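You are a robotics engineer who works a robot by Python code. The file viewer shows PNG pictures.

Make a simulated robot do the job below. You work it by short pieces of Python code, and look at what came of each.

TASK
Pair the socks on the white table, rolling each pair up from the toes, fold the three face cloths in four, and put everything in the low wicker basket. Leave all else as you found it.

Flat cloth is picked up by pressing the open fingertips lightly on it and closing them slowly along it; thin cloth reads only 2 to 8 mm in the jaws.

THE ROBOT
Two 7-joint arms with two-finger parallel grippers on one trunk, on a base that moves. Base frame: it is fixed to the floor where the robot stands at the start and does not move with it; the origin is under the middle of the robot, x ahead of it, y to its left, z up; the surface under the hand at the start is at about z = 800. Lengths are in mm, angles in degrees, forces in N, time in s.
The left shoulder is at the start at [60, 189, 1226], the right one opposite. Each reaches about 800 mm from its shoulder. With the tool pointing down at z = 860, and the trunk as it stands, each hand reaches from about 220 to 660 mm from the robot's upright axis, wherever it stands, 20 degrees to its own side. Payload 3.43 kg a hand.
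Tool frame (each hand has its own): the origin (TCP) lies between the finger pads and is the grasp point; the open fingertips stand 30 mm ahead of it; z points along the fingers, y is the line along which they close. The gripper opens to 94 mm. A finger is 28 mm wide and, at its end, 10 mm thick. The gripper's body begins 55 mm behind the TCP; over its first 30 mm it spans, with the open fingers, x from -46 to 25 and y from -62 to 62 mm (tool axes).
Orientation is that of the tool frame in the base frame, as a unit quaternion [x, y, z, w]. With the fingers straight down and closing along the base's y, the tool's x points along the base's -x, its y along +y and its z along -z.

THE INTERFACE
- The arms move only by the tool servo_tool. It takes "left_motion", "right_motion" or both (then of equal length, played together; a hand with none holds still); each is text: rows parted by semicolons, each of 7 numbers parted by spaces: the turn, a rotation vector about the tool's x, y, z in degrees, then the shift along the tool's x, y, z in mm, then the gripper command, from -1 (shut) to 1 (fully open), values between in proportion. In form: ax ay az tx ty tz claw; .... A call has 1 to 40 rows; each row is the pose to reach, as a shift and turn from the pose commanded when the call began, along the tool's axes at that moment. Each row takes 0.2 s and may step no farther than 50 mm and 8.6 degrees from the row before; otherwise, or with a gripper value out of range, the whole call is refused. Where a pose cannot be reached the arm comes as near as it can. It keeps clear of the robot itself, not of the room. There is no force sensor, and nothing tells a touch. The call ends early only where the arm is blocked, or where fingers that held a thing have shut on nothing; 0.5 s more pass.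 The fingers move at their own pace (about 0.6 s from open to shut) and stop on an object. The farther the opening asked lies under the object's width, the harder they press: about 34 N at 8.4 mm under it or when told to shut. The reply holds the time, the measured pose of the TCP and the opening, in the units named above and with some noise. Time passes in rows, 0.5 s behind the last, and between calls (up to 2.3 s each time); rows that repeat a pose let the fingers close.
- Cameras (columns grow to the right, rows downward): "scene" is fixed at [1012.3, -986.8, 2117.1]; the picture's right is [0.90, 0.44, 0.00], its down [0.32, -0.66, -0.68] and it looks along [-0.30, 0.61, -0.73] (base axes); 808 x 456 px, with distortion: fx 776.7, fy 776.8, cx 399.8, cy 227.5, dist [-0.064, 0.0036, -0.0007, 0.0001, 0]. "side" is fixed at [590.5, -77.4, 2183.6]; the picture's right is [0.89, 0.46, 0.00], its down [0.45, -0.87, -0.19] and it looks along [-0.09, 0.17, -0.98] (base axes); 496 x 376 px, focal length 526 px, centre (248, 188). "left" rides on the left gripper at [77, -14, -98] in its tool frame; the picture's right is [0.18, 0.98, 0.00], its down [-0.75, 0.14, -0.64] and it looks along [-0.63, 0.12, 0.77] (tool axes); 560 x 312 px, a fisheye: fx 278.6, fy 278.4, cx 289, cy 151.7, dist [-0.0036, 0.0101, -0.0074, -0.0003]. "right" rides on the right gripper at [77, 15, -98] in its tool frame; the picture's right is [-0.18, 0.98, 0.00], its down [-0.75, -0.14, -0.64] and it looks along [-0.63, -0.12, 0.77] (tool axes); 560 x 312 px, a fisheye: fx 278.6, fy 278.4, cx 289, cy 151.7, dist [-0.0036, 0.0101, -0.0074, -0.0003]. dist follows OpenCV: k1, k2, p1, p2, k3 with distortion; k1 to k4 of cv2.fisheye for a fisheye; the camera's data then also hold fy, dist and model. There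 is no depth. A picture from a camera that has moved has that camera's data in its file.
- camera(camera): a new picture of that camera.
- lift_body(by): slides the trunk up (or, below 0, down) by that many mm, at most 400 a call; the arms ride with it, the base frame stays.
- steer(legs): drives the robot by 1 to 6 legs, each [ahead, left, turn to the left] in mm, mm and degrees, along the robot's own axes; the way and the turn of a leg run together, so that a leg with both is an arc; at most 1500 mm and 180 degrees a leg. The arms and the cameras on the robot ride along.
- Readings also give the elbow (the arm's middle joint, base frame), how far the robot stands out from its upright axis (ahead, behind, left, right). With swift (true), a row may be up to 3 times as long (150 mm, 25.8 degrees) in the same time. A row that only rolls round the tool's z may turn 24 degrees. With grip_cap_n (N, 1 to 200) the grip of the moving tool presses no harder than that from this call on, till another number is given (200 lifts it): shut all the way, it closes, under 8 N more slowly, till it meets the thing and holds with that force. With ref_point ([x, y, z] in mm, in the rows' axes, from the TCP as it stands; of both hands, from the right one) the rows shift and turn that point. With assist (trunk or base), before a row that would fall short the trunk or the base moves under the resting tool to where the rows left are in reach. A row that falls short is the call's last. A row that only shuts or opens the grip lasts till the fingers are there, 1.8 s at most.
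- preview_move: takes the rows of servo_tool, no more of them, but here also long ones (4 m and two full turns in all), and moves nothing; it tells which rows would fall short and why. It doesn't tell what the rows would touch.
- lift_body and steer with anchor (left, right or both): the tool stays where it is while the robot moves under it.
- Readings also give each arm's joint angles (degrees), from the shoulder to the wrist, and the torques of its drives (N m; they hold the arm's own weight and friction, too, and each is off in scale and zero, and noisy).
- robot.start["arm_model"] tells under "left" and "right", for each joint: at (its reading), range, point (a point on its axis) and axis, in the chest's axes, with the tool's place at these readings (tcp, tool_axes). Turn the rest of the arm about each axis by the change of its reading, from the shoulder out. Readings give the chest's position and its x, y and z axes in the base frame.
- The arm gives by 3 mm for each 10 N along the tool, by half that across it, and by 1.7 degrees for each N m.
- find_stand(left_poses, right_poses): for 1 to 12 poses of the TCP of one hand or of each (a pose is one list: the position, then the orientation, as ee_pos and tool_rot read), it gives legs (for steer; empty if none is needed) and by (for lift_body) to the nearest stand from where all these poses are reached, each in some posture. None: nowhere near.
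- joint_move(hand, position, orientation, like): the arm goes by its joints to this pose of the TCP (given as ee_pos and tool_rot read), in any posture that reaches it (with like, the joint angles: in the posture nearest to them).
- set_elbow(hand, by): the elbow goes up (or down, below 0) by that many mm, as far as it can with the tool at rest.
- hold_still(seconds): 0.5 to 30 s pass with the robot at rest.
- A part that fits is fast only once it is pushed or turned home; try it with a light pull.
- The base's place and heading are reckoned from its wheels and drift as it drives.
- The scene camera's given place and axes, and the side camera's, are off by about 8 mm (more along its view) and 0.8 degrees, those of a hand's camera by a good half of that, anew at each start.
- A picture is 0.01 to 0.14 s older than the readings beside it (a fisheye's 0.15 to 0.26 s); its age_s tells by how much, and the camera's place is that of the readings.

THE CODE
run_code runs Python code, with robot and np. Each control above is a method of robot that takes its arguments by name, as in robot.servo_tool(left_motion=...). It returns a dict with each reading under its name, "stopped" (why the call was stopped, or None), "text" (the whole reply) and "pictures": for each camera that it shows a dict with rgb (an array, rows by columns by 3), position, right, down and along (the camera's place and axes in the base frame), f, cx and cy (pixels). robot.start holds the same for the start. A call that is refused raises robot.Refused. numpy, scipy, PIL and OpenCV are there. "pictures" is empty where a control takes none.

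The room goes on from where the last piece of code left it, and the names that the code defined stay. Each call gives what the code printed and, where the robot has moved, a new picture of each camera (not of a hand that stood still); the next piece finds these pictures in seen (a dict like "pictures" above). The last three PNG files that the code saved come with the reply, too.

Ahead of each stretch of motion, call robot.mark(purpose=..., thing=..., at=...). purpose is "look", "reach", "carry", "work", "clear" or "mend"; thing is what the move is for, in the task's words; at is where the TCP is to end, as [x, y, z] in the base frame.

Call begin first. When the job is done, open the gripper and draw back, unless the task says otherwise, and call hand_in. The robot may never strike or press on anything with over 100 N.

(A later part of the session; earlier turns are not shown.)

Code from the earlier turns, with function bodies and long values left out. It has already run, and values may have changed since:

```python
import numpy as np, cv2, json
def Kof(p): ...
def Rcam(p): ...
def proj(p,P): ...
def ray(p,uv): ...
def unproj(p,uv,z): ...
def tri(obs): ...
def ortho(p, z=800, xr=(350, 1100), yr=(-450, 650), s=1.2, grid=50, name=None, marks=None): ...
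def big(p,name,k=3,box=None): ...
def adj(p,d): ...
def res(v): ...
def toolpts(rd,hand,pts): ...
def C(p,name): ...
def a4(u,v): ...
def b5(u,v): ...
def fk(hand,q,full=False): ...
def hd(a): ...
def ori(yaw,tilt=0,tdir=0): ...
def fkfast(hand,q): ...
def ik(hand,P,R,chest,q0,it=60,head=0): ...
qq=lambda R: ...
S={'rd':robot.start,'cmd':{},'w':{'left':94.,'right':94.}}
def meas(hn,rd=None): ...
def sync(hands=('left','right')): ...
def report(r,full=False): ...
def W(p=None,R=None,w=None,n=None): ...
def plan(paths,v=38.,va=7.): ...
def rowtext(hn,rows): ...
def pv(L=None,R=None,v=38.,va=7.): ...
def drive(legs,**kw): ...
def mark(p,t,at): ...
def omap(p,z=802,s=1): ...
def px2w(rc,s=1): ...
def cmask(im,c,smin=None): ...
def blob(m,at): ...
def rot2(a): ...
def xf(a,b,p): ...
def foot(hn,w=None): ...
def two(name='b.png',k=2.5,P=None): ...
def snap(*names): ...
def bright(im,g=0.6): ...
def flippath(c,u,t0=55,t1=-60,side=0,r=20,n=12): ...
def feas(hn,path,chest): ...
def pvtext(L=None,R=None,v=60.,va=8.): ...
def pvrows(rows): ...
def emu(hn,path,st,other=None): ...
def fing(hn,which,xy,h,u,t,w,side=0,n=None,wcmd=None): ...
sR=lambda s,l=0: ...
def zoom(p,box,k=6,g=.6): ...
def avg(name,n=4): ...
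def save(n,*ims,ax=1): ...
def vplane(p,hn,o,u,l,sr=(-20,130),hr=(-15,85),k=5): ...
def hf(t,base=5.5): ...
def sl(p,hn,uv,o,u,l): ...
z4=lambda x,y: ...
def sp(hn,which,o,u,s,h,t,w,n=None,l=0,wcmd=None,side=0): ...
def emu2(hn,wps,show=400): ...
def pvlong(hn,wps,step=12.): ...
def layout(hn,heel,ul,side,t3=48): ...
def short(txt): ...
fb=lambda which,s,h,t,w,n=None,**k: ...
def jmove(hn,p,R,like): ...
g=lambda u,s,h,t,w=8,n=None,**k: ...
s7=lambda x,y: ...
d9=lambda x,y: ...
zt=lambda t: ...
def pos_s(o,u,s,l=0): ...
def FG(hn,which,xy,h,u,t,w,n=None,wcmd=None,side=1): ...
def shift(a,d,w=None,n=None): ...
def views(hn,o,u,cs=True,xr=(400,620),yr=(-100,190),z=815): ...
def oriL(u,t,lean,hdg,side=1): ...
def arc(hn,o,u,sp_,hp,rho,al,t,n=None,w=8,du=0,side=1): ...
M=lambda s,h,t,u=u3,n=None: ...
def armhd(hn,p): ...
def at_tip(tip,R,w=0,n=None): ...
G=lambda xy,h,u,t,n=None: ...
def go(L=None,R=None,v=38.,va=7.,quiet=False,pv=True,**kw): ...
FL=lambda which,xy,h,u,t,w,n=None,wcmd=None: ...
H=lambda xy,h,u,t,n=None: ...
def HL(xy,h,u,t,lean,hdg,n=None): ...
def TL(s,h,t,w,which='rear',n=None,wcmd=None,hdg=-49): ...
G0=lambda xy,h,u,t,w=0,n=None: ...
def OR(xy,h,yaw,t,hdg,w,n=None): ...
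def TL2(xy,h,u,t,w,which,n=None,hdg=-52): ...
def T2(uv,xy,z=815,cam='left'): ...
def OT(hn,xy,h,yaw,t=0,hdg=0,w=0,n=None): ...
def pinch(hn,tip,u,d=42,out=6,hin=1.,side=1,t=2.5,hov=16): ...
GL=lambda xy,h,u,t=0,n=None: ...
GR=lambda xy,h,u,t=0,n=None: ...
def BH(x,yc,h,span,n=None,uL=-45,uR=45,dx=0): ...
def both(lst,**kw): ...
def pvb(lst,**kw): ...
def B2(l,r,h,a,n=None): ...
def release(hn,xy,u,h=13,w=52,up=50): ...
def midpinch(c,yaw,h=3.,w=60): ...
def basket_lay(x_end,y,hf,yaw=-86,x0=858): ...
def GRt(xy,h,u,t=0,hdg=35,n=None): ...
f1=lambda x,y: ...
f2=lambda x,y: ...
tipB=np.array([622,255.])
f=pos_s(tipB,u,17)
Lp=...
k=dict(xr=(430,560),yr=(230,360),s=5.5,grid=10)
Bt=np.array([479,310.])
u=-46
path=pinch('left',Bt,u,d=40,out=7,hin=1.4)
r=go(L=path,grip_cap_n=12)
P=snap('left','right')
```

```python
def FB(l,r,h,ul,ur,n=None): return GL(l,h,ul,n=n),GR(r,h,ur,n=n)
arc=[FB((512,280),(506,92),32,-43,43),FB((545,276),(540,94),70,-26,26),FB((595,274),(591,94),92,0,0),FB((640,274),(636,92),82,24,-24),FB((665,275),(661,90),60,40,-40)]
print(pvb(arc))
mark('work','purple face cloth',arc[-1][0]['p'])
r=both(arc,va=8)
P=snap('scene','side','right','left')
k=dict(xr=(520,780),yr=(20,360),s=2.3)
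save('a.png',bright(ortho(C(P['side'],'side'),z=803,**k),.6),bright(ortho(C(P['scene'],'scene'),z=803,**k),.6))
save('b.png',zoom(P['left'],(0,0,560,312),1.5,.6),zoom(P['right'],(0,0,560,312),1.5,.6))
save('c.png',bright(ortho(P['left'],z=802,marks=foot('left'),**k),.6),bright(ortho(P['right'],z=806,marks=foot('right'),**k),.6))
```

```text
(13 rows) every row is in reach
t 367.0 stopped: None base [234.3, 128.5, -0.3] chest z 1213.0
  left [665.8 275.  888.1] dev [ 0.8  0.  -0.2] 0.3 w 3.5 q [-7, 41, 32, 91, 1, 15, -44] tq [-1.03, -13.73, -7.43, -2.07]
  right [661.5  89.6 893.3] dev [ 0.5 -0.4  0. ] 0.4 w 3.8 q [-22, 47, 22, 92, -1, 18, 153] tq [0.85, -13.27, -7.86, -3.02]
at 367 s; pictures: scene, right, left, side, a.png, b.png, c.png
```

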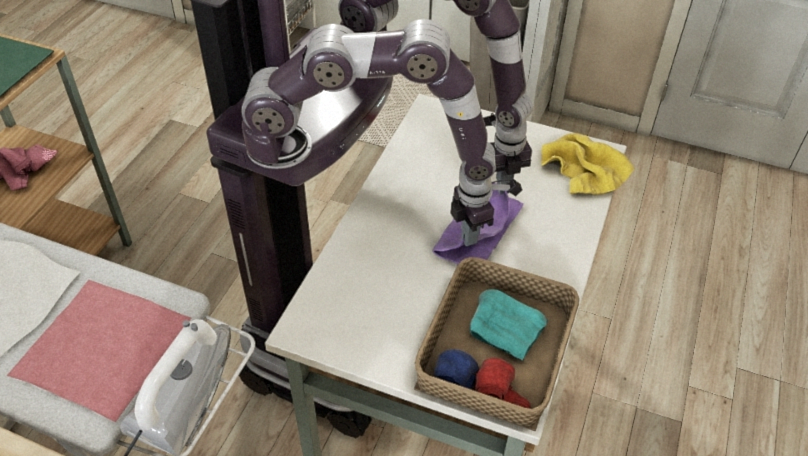

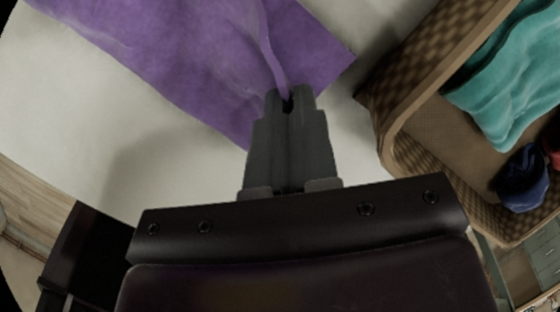

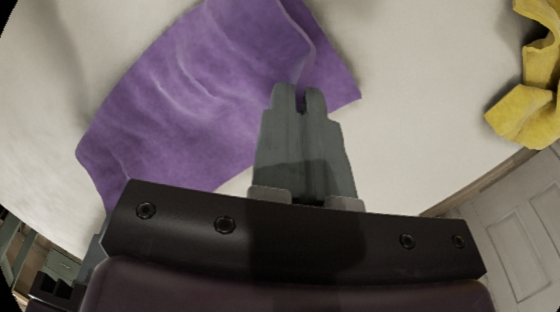

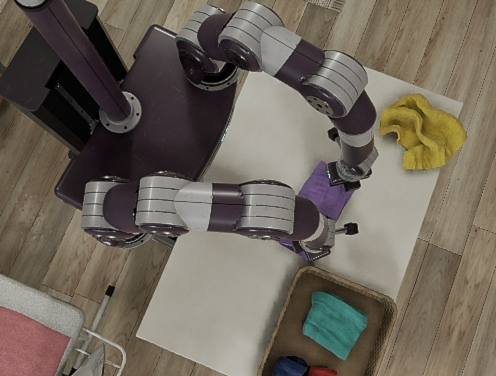

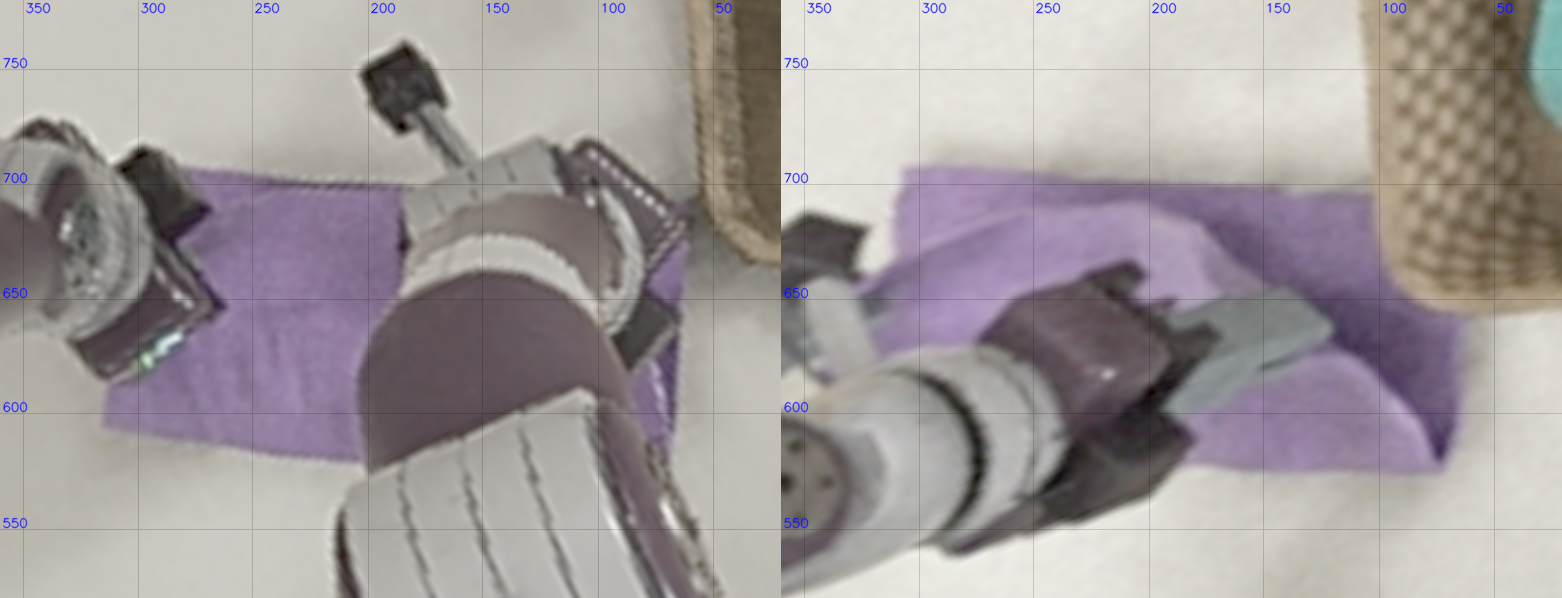

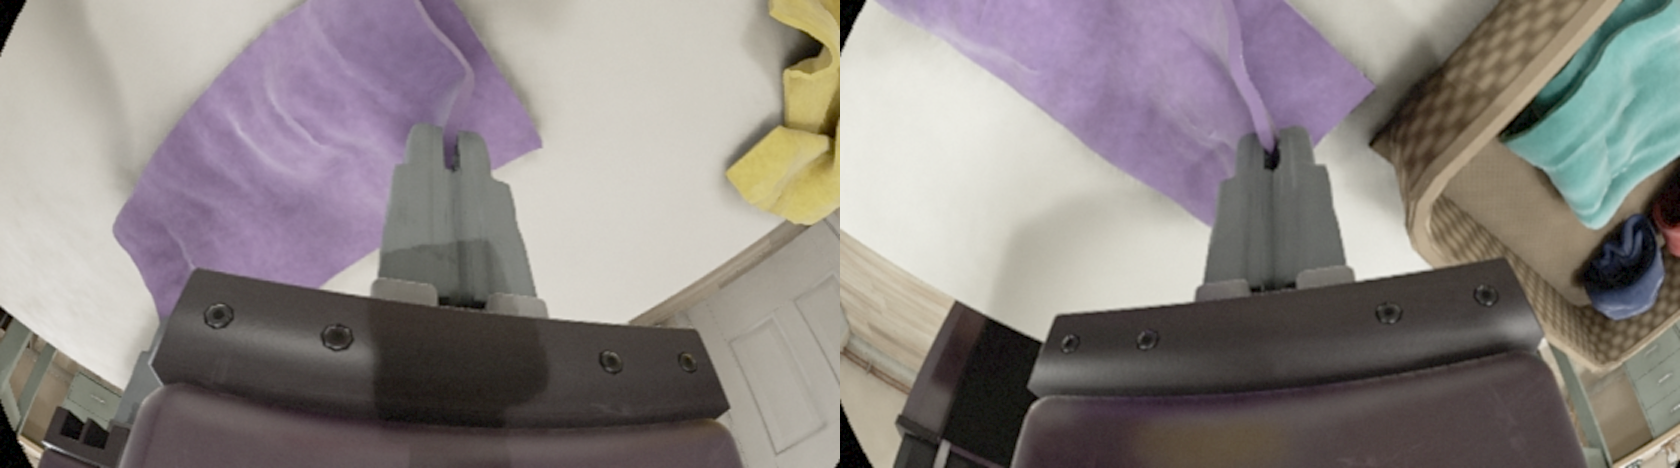

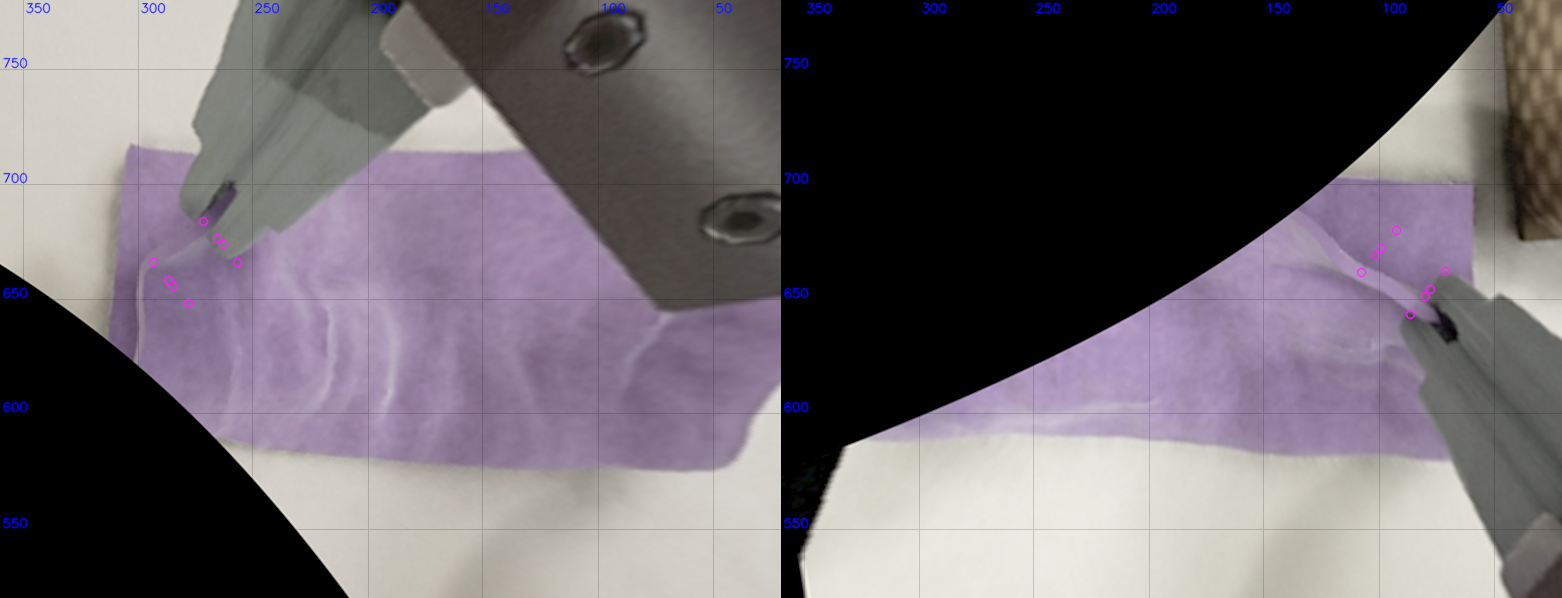

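```python
def release2(hn,xy,u,h=13,w=52,up=52):
    f=pos_s(xy,u,-2.5)
    return [FG(hn,'mid',xy,h,u,0,5,n=2,wcmd=0),FG(hn,'rear',f,h,u,0,w,n=3),FG(hn,'rear',f,up,u,0,w,n=2)]
l=np.array([685,278.5]); rr=np.array([677,88.5])
Lp=[GL(l+[-5,-1],34,42,n=2)]+release2('left',l,42,w=46)+[FG('left','mid',(680,335),100,25,0,50,n=3)]
Rp=[GR(rr+[-4,1],34,-38,n=2)]+release2('right',rr,-30,w=28)+[FG('right','mid',(655,110),100,-10,0,34,n=3)]
print(pvtext(L=Lp,R=Rp))
mark('work','purple face cloth',Lp[1]['p'])
r=go(L=Lp,R=Rp,va=8)
P=snap('scene','side','right','left')
k=dict(xr=(520,780),yr=(20,360),s=2.3)
save('a.png',bright(ortho(C(P['side'],'side'),z=806,**k),.6),bright(ortho(C(P['scene'],'scene'),z=806,**k),.6))
save('b.png',zoom(P['left'],(0,0,560,312),1.5,.6),zoom(P['right'],(0,0,560,312),1.5,.6))
save('c.png',bright(ortho(P['left'],z=805,marks=foot('left'),**k),.6),bright(ortho(P['right'],z=810,marks=foot('right'),**k),.6))
```

```text
(12 rows) every row is in reach
t 370.4 stopped: None base [234.3, 128.5, -0.3] chest z 1213.0
  left [679.4 335.7 928.9] dev [-0.6  0.7  0.6] 0.2 w 49.3 q [2, 36, 30, 92, 0, 21, -67] tq [-1.47, -14.05, -7.53, -2.3]
  right [655.  110.4 933. ] dev [ 0.   0.4 -0.3] 0.2 w 32.5 q [-25, 41, 21, 95, 0, 22, 125] tq [0.23, -13.08, -7.56, -3.31]
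at 370 s; pictures: scene, right, left, side, a.png, b.png, c.png
```

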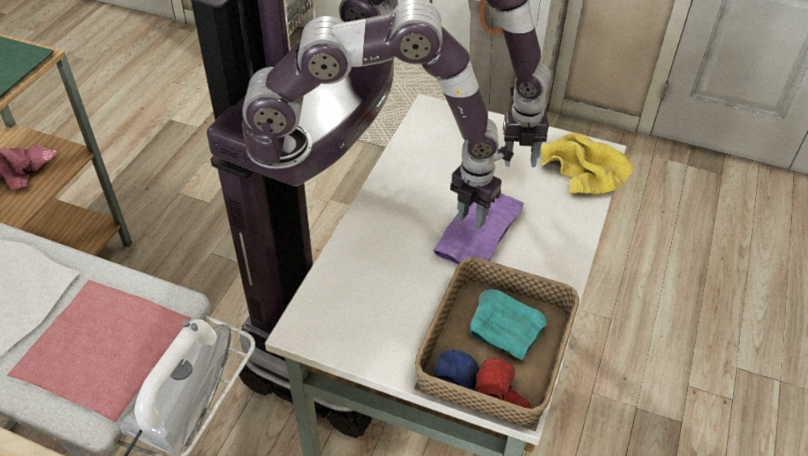

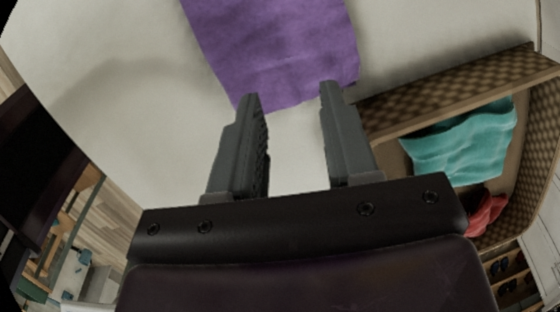

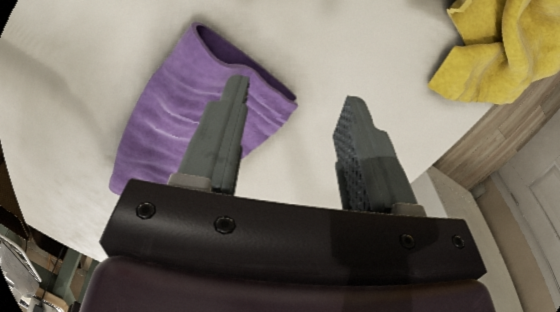

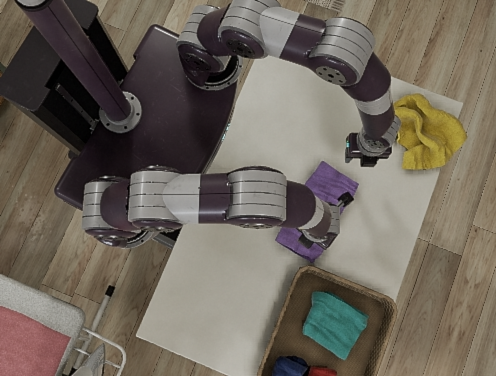

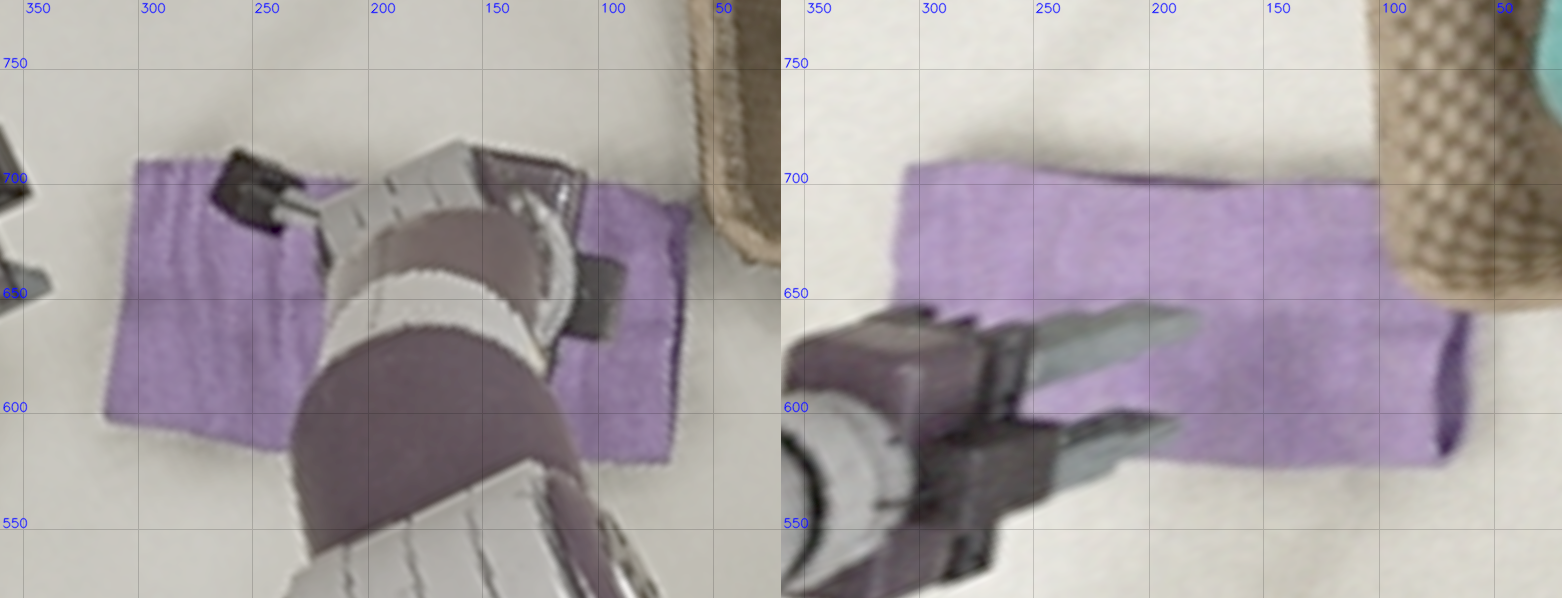

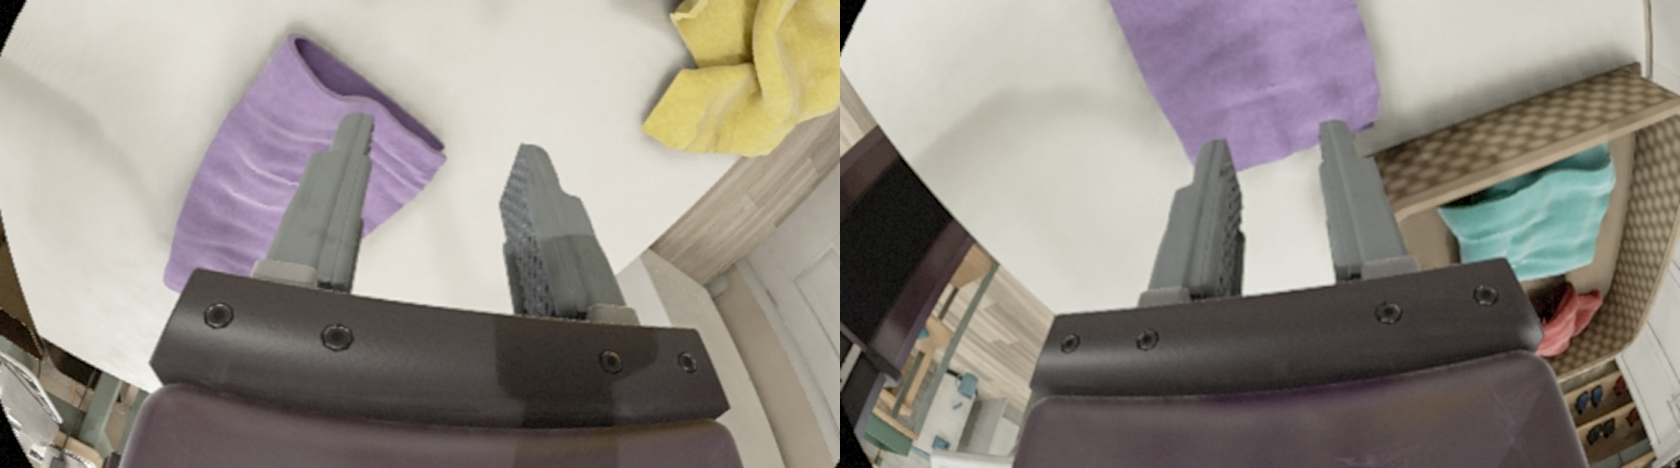

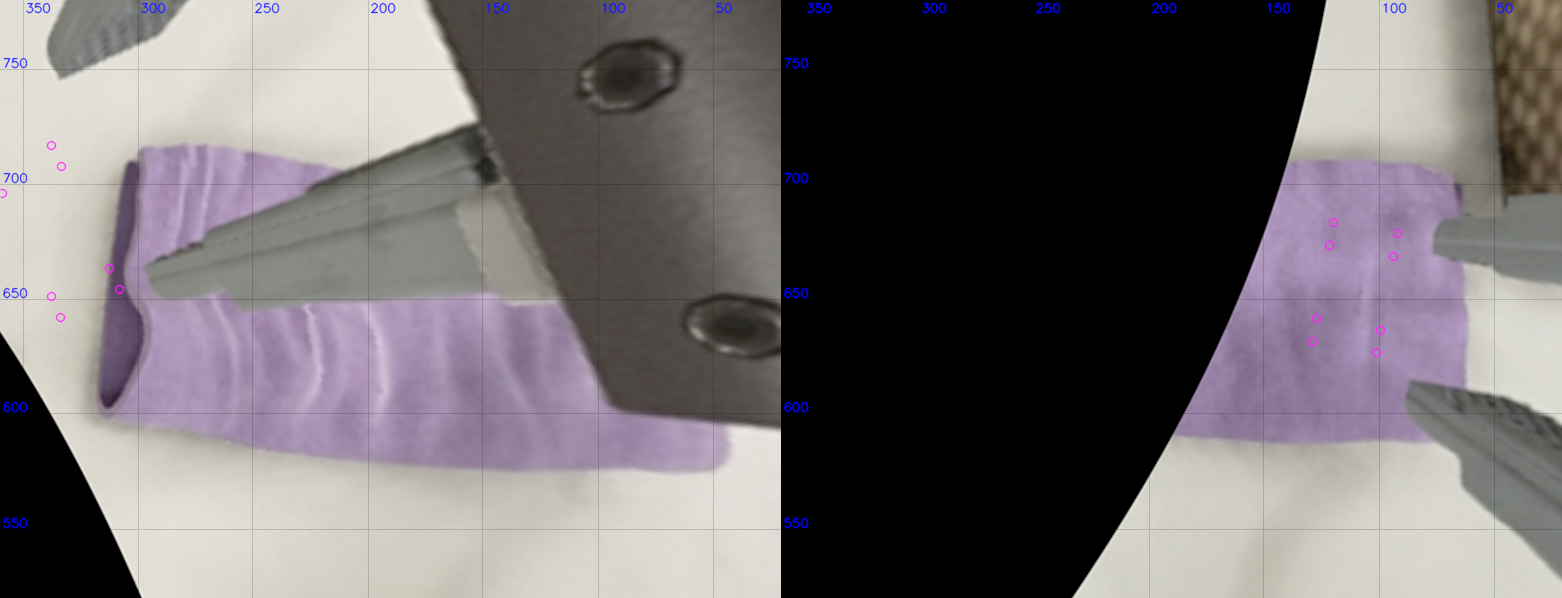

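```python
Y=np.array([800,389.]); uy=68
Lp=[FG('left','mid',(750,385),95,45,0,48,n=3),FG('left','front',pos_s(Y,uy,40),46,uy,2.5,46,n=3)]
c=np.array([646,184.]); yawc=-4
Rp=[OR((648,140),90,-55,0,0,48,n=5),OR(c,45,yawc,0,0,60,n=6)]
print(pvtext(L=Lp,R=Rp))
mark('reach','purple face cloth',Rp[-1]['p'])
r=go(L=Lp,R=Rp,va=8)
P=snap('scene','side','right','left')
k=dict(xr=(540,760),yr=(20,360),s=2.3)
save('a.png',bright(ortho(P['right'],z=810,marks=foot('right'),**k),.6),bright(ortho(C(P['scene'],'scene'),z=806,**k),.6))
save('b.png',zoom(P['left'],(0,0,560,312),1.5,.6),zoom(P['right'],(0,0,560,312),1.5,.6))
k=dict(xr=(720,900),yr=(340,520),s=4,grid=20)
save('c.png',bright(ortho(P['left'],z=802,marks=foot('left'),**k),.6),bright(ortho(C(P['scene'],'scene'),z=802,**k),.6))
```

```text
(13 rows) every row is in reach
t 374.2 stopped: None base [234.3, 128.5, -0.3] chest z 1213.0
  left [806.2 404.  873.3] dev [0.3 0.4 0. ] 0.2 w 46.4 q [9, 67, 15, 56, -4, 40, -28] tq [-1.36, -17.98, -9.18, -3.99]
  right [646.6 184.1 878.1] dev [ 0.6  0.1 -0.2] 0.4 w 58.3 q [-35, 53, 21, 84, -1, 22, 39] tq [0.54, -14.4, -7.85, -3.04]
at 374 s; pictures: scene, right, left, side, a.png, b.png, c.png
```

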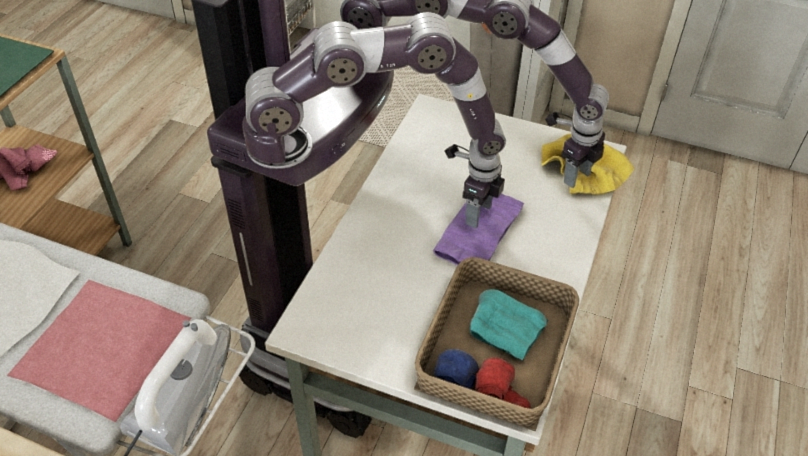

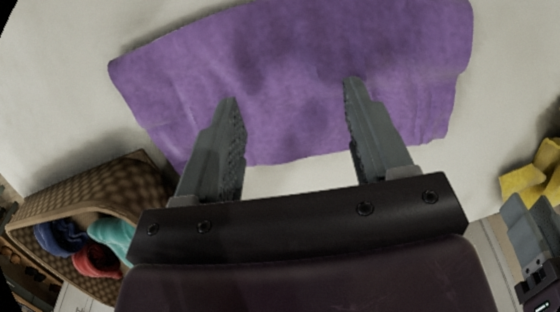

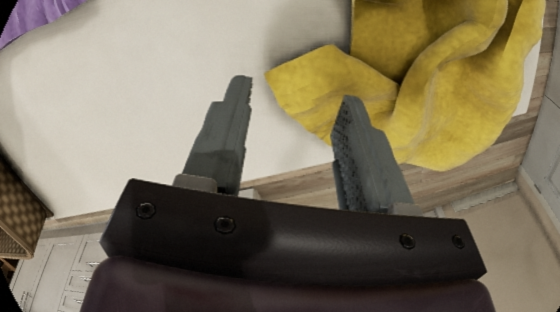

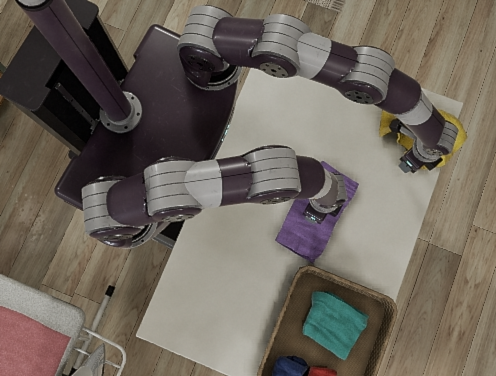

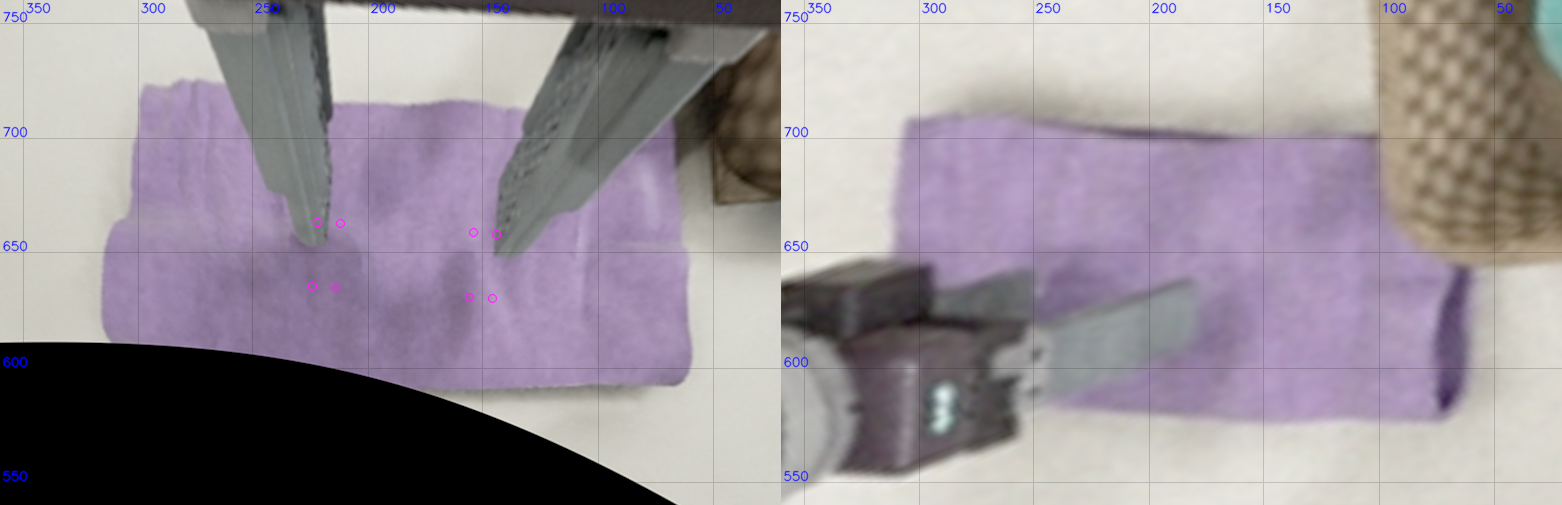

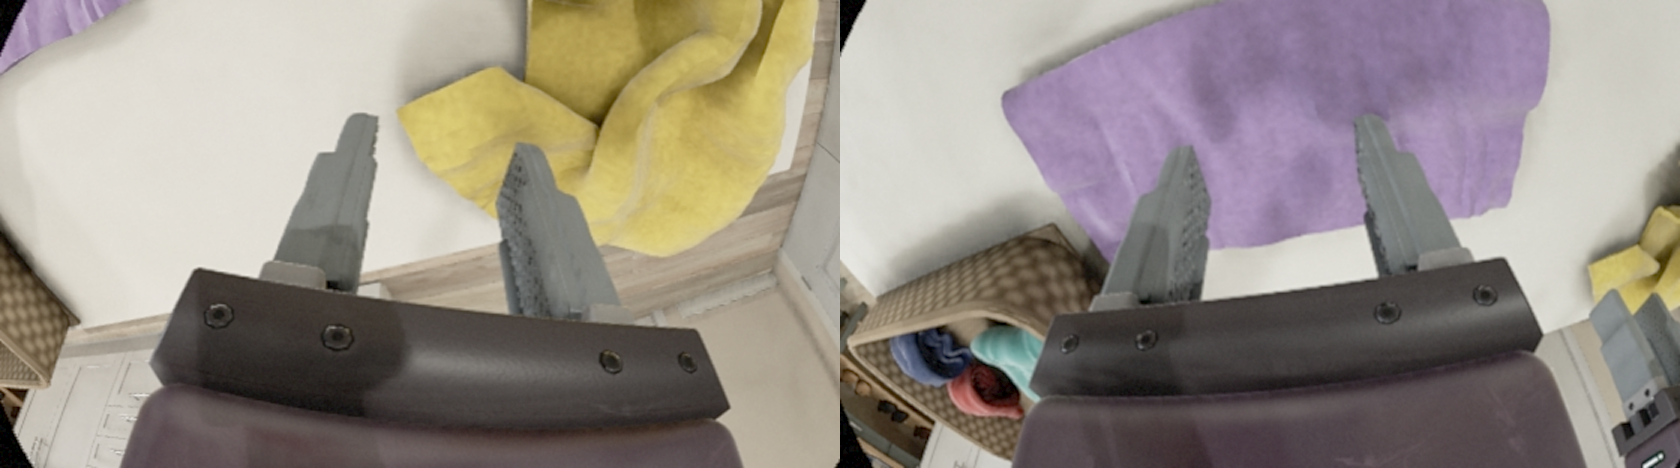

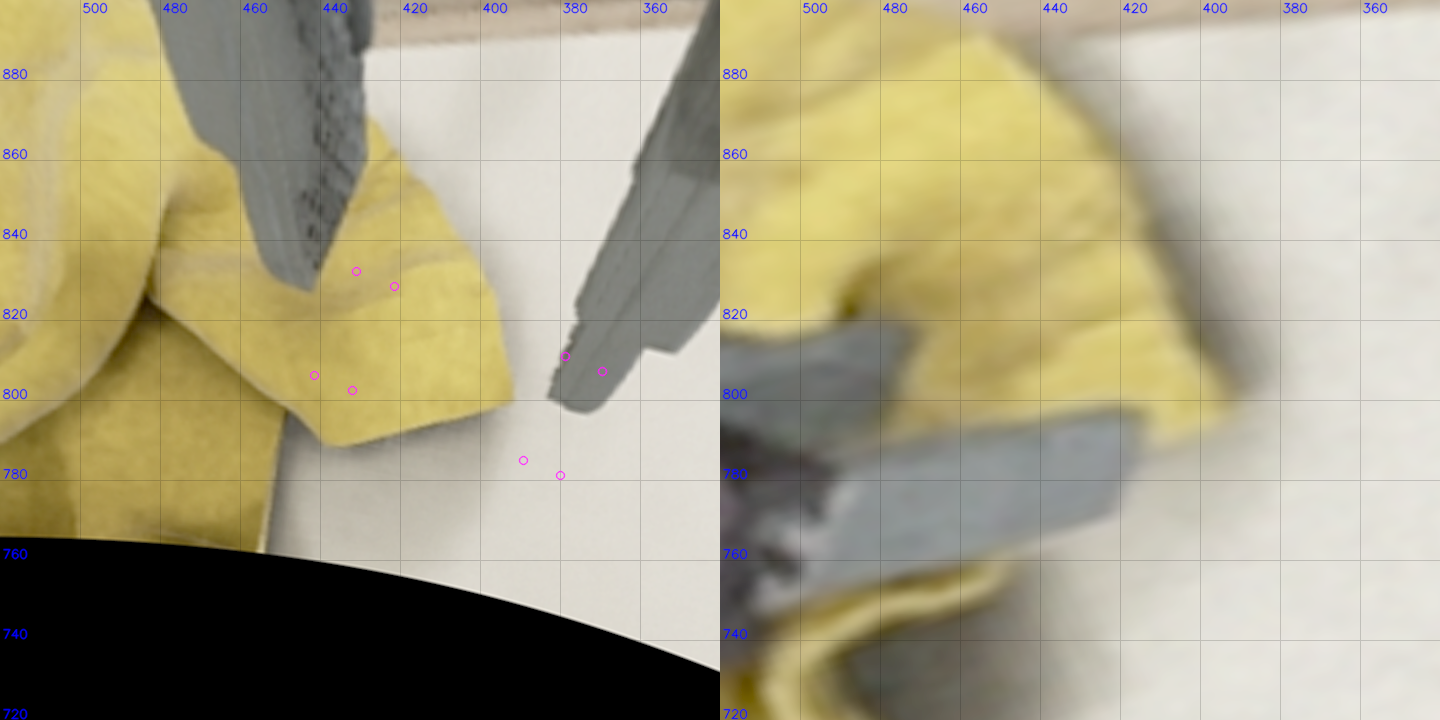

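```python
c=np.array([649,184.])
Rp=midpinch(c,yawc,h=3.,w=60)
mark('reach','purple face cloth',Rp[-1]['p'])
r=go(R=Rp,grip_cap_n=15)
P=snap('right')
save('b.png',zoom(P['right'],(0,0,560,312),2.5,.6))
```

```text
t 379.4 stopped: None base [234.3, 128.5, -0.3] chest z 1213.1
  left [805.7 404.2 873.5] dev [-0.2  0.6  0.2] 0.1 w 46.4 q [9, 67, 15, 56, -4, 40, -28] tq [-1.4, -18.0, -8.92, -4.17]
  right [650.7 184.6 839.9] dev [1.7 0.6 3.6] 0.4 w 12.5 q [-34, 60, 21, 78, 0, 21, 38] tq [0.93, -10.18, -4.29, -1.09]
at 379 s; pictures: scene, right, side, b.png
```

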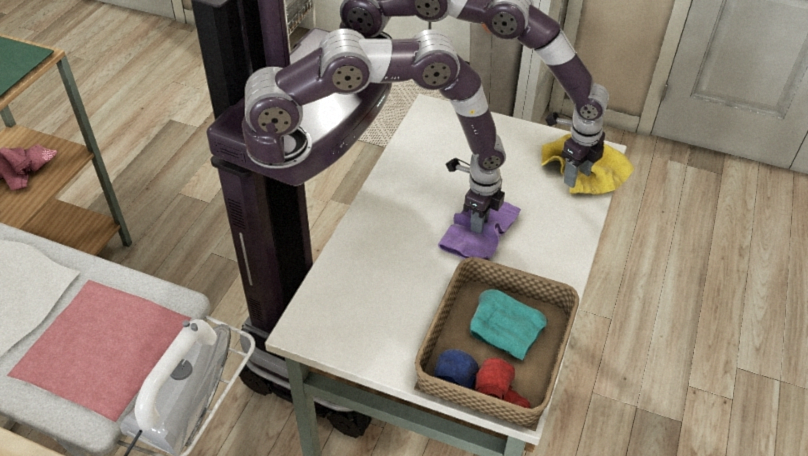

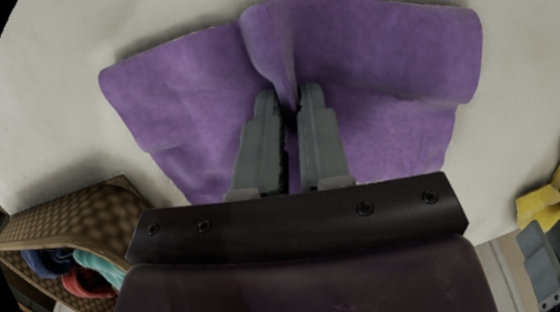

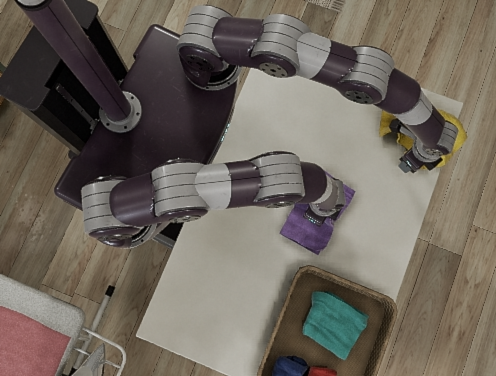

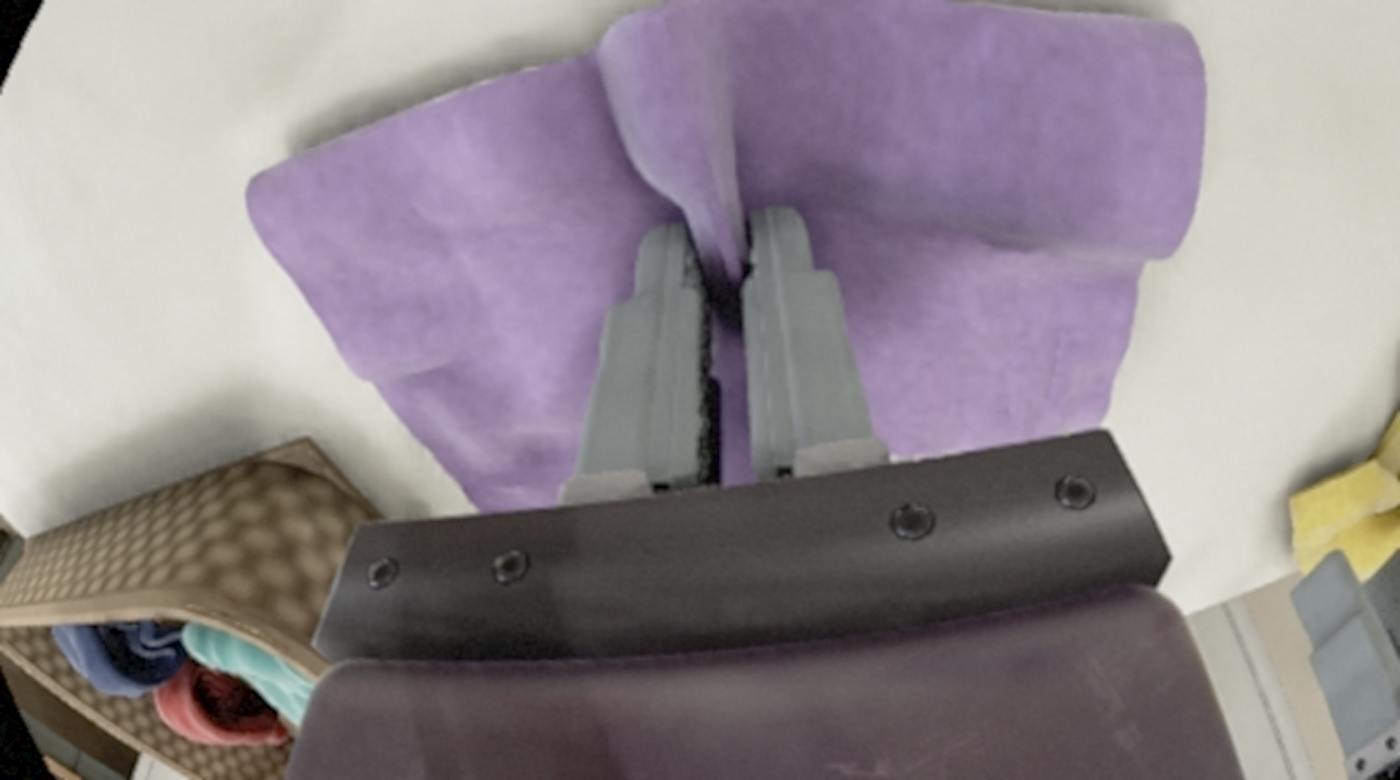

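```python
cy,ly=basket_lay(762,-50,24,yaw=-88,x0=852)
up=[OR((650,183),40,-4,0,0,0,n=2),OR((660,175),115,-14,0,0,0,n=3),OR((700,110),190,-44,6,10,0),OR((775,5),195,-76,16,8,0),cy[1]]
print(pvtext(R=up+cy[2:]+ly))
mark('carry','purple face cloth',up[-1]['p'])
r=go(R=up,va=8)
P=snap('scene','side','right')
save('a.png',zoom(P['scene'],(420,200,620,400),4,.6),zoom(P['side'],(260,240,410,376),5,.6))
save('b.png',zoom(P['right'],(0,0,560,312),2.5,.6))
```

```text
(27 rows) every row is in reach
t 383.9 stopped: None base [234.3, 128.5, -0.3] chest z 1213.2
  left [806.2 403.5 873.4] dev [ 0.3 -0.1  0.1] 0.2 w 46.4 q [9, 67, 16, 56, -4, 40, -28] tq [-1.62, -18.49, -8.8, -3.73]
  right [835.2 -44.3 991.9] dev [ 0.8  0.4 -0.1] 0.2 w 9.9 q [-1, 42, 20, 83, 5, 8, 84] tq [0.34, -14.75, -9.59, -4.5]
at 384 s; pictures: scene, right, side, a.png, b.png
```

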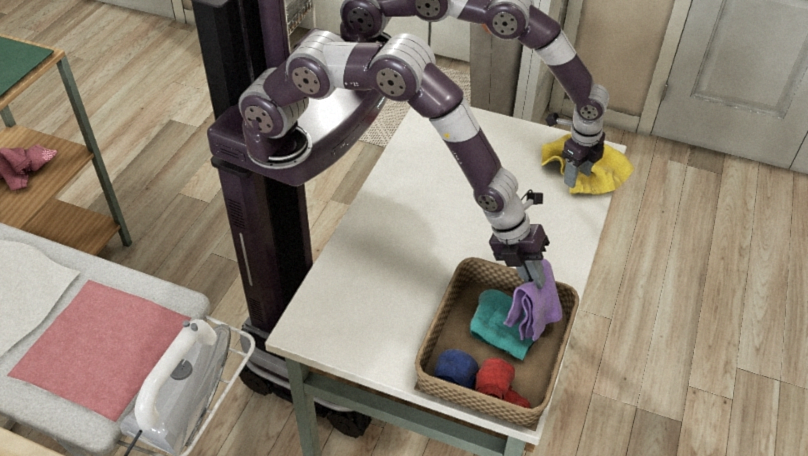

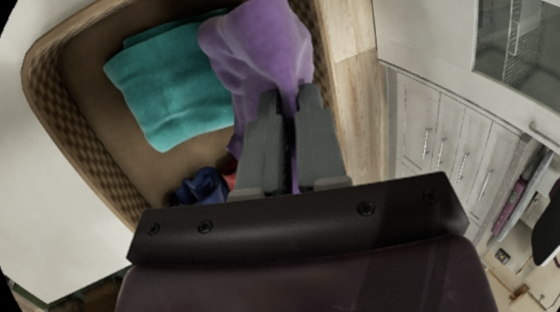

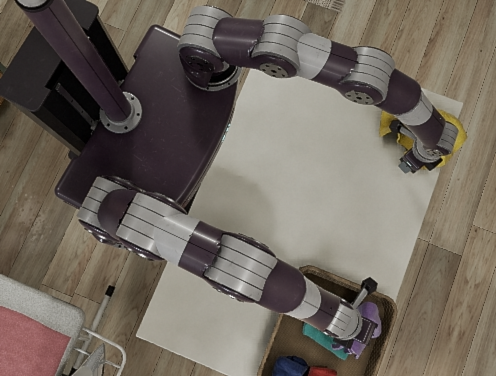

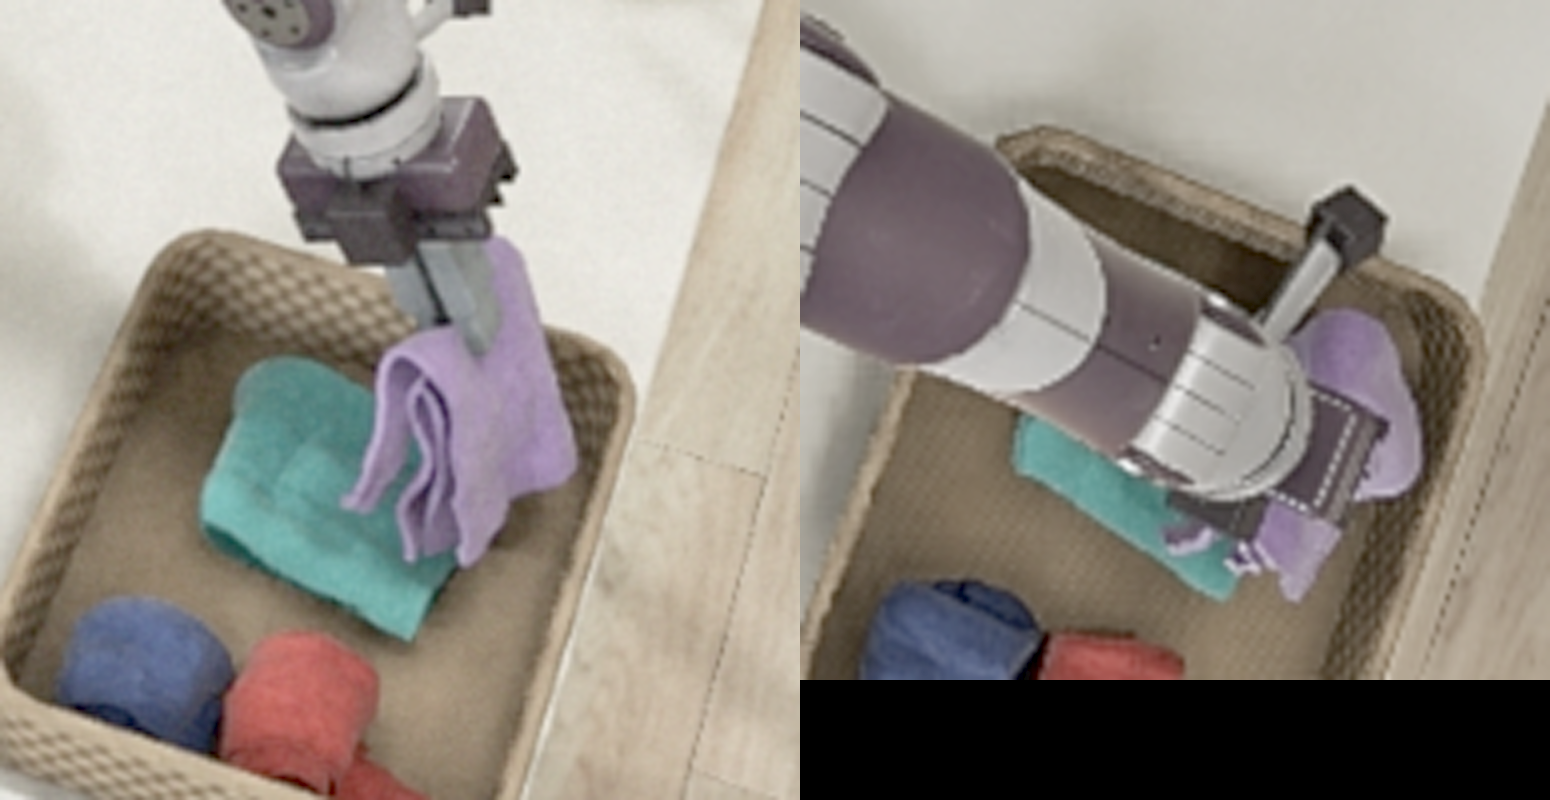

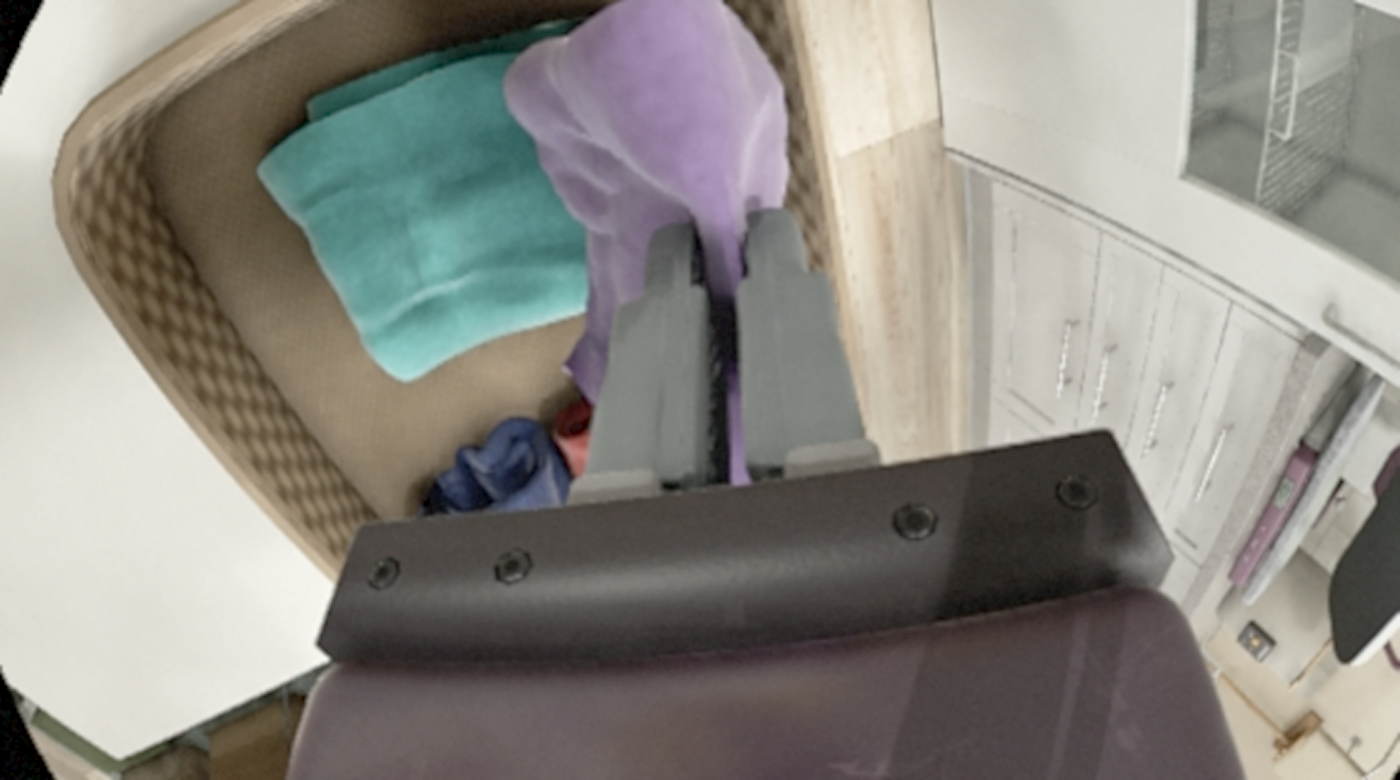

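```python
sc=C(P['scene'],'scene'); sd=C(P['side'],'side'); rc=P['right']
f1=lambda x,y:(420+x/4-.5,200+y/4-.5); f2=lambda x,y:(260+(x-800)/5-.5,240+y/5-.5); f3=lambda x,y:(x/2.5-.5,y/2.5-.5)
print('near outer',tri([(sc,f1(343,503)),(sd,f2(1166,545))]))
print('inner',tri([(sc,f1(410,562)),(sd,f2(1236,570))]))
print('far outer',tri([(sc,f1(468,567)),(sd,f2(1297,602))]))
print('far tube',tri([(sc,f1(575,478)),(sd,f2(1418,485))]))
print('teal far right',tri([(sc,f1(415,640)),(sd,f2(1228,600))]))
print('teal near right',tri([(sc,f1(203,520)),(sd,f2(1016,470))]))
print('teal near left top',tri([(sc,f1(270,357)),(rc,f3(260,170))]))
print('near tube',unproj(rc,f3(510,85),855) )
```

```text
near outer (array([ 811.7, -105.8,  884.6]), [0.5, 0.5])
inner (array([ 850.3, -102.4,  855. ]), [1.7, 1.7])
far outer (array([ 878.8, -102.4,  869.1]), [2.0, 2.0])
far tube (array([908.3, -28. , 868.8]), [1.5, 1.5])
teal far right (array([ 862.3, -117.3,  814.2]), [0.2, 0.2])
teal near right (array([ 741.9, -107.9,  829.5]), [0.5, 0.5])
teal near left top (array([739.5,  -7. , 844.5]), [2.9, 2.9])
near tube [[831.19611467 -10.38601823 855.        ]]
at 384 s; pictures: none, as the robot has not moved
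```

```python
yw=-88; y=-48
Rp=[OR((856,y+3),132,yw,29,3,0,n=2),OR((878,y+3),113,yw,31,3,0,n=2),OR((876,y+3),101,yw,31,3,0,n=1),OR((848,y+2),93,yw,29,3,0,n=2),OR((815,y+1),84,yw,25,3,0,n=2),OR((783,y),70,yw,20,3,0,n=2),OR((757,y),52,yw,14,3,0,n=2)]
print(pvtext(R=Rp))
mark('carry','purple face cloth',Rp[-1]['p'])
r=go(R=Rp,va=8)
P=snap('scene','side','right')
save('a.png',zoom(P['scene'],(420,230,600,400),4.5,.6),zoom(P['side'],(260,240,410,376),5,.6))
save('b.png',zoom(P['right'],(0,0,560,312),2.5,.6))
```

```text
(13 rows) every row is in reach
t 389.1 stopped: None base [234.3, 128.5, -0.3] chest z 1213.2
  left [806.2 403.5 873.3] dev [ 0.3 -0.1  0. ] 0.2 w 46.4 q [9, 67, 16, 56, -4, 40, -28] tq [-1.44, -18.64, -9.28, -3.74]
  right [750.1 -48.2 884.1] dev [ 0.3  0.2 -0.3] 0.3 w 9.9 q [-1, 51, 21, 89, 3, 4, 86] tq [0.08, -14.25, -6.94, -2.63]
at 389 s; pictures: scene, right, side, a.png, b.png
```

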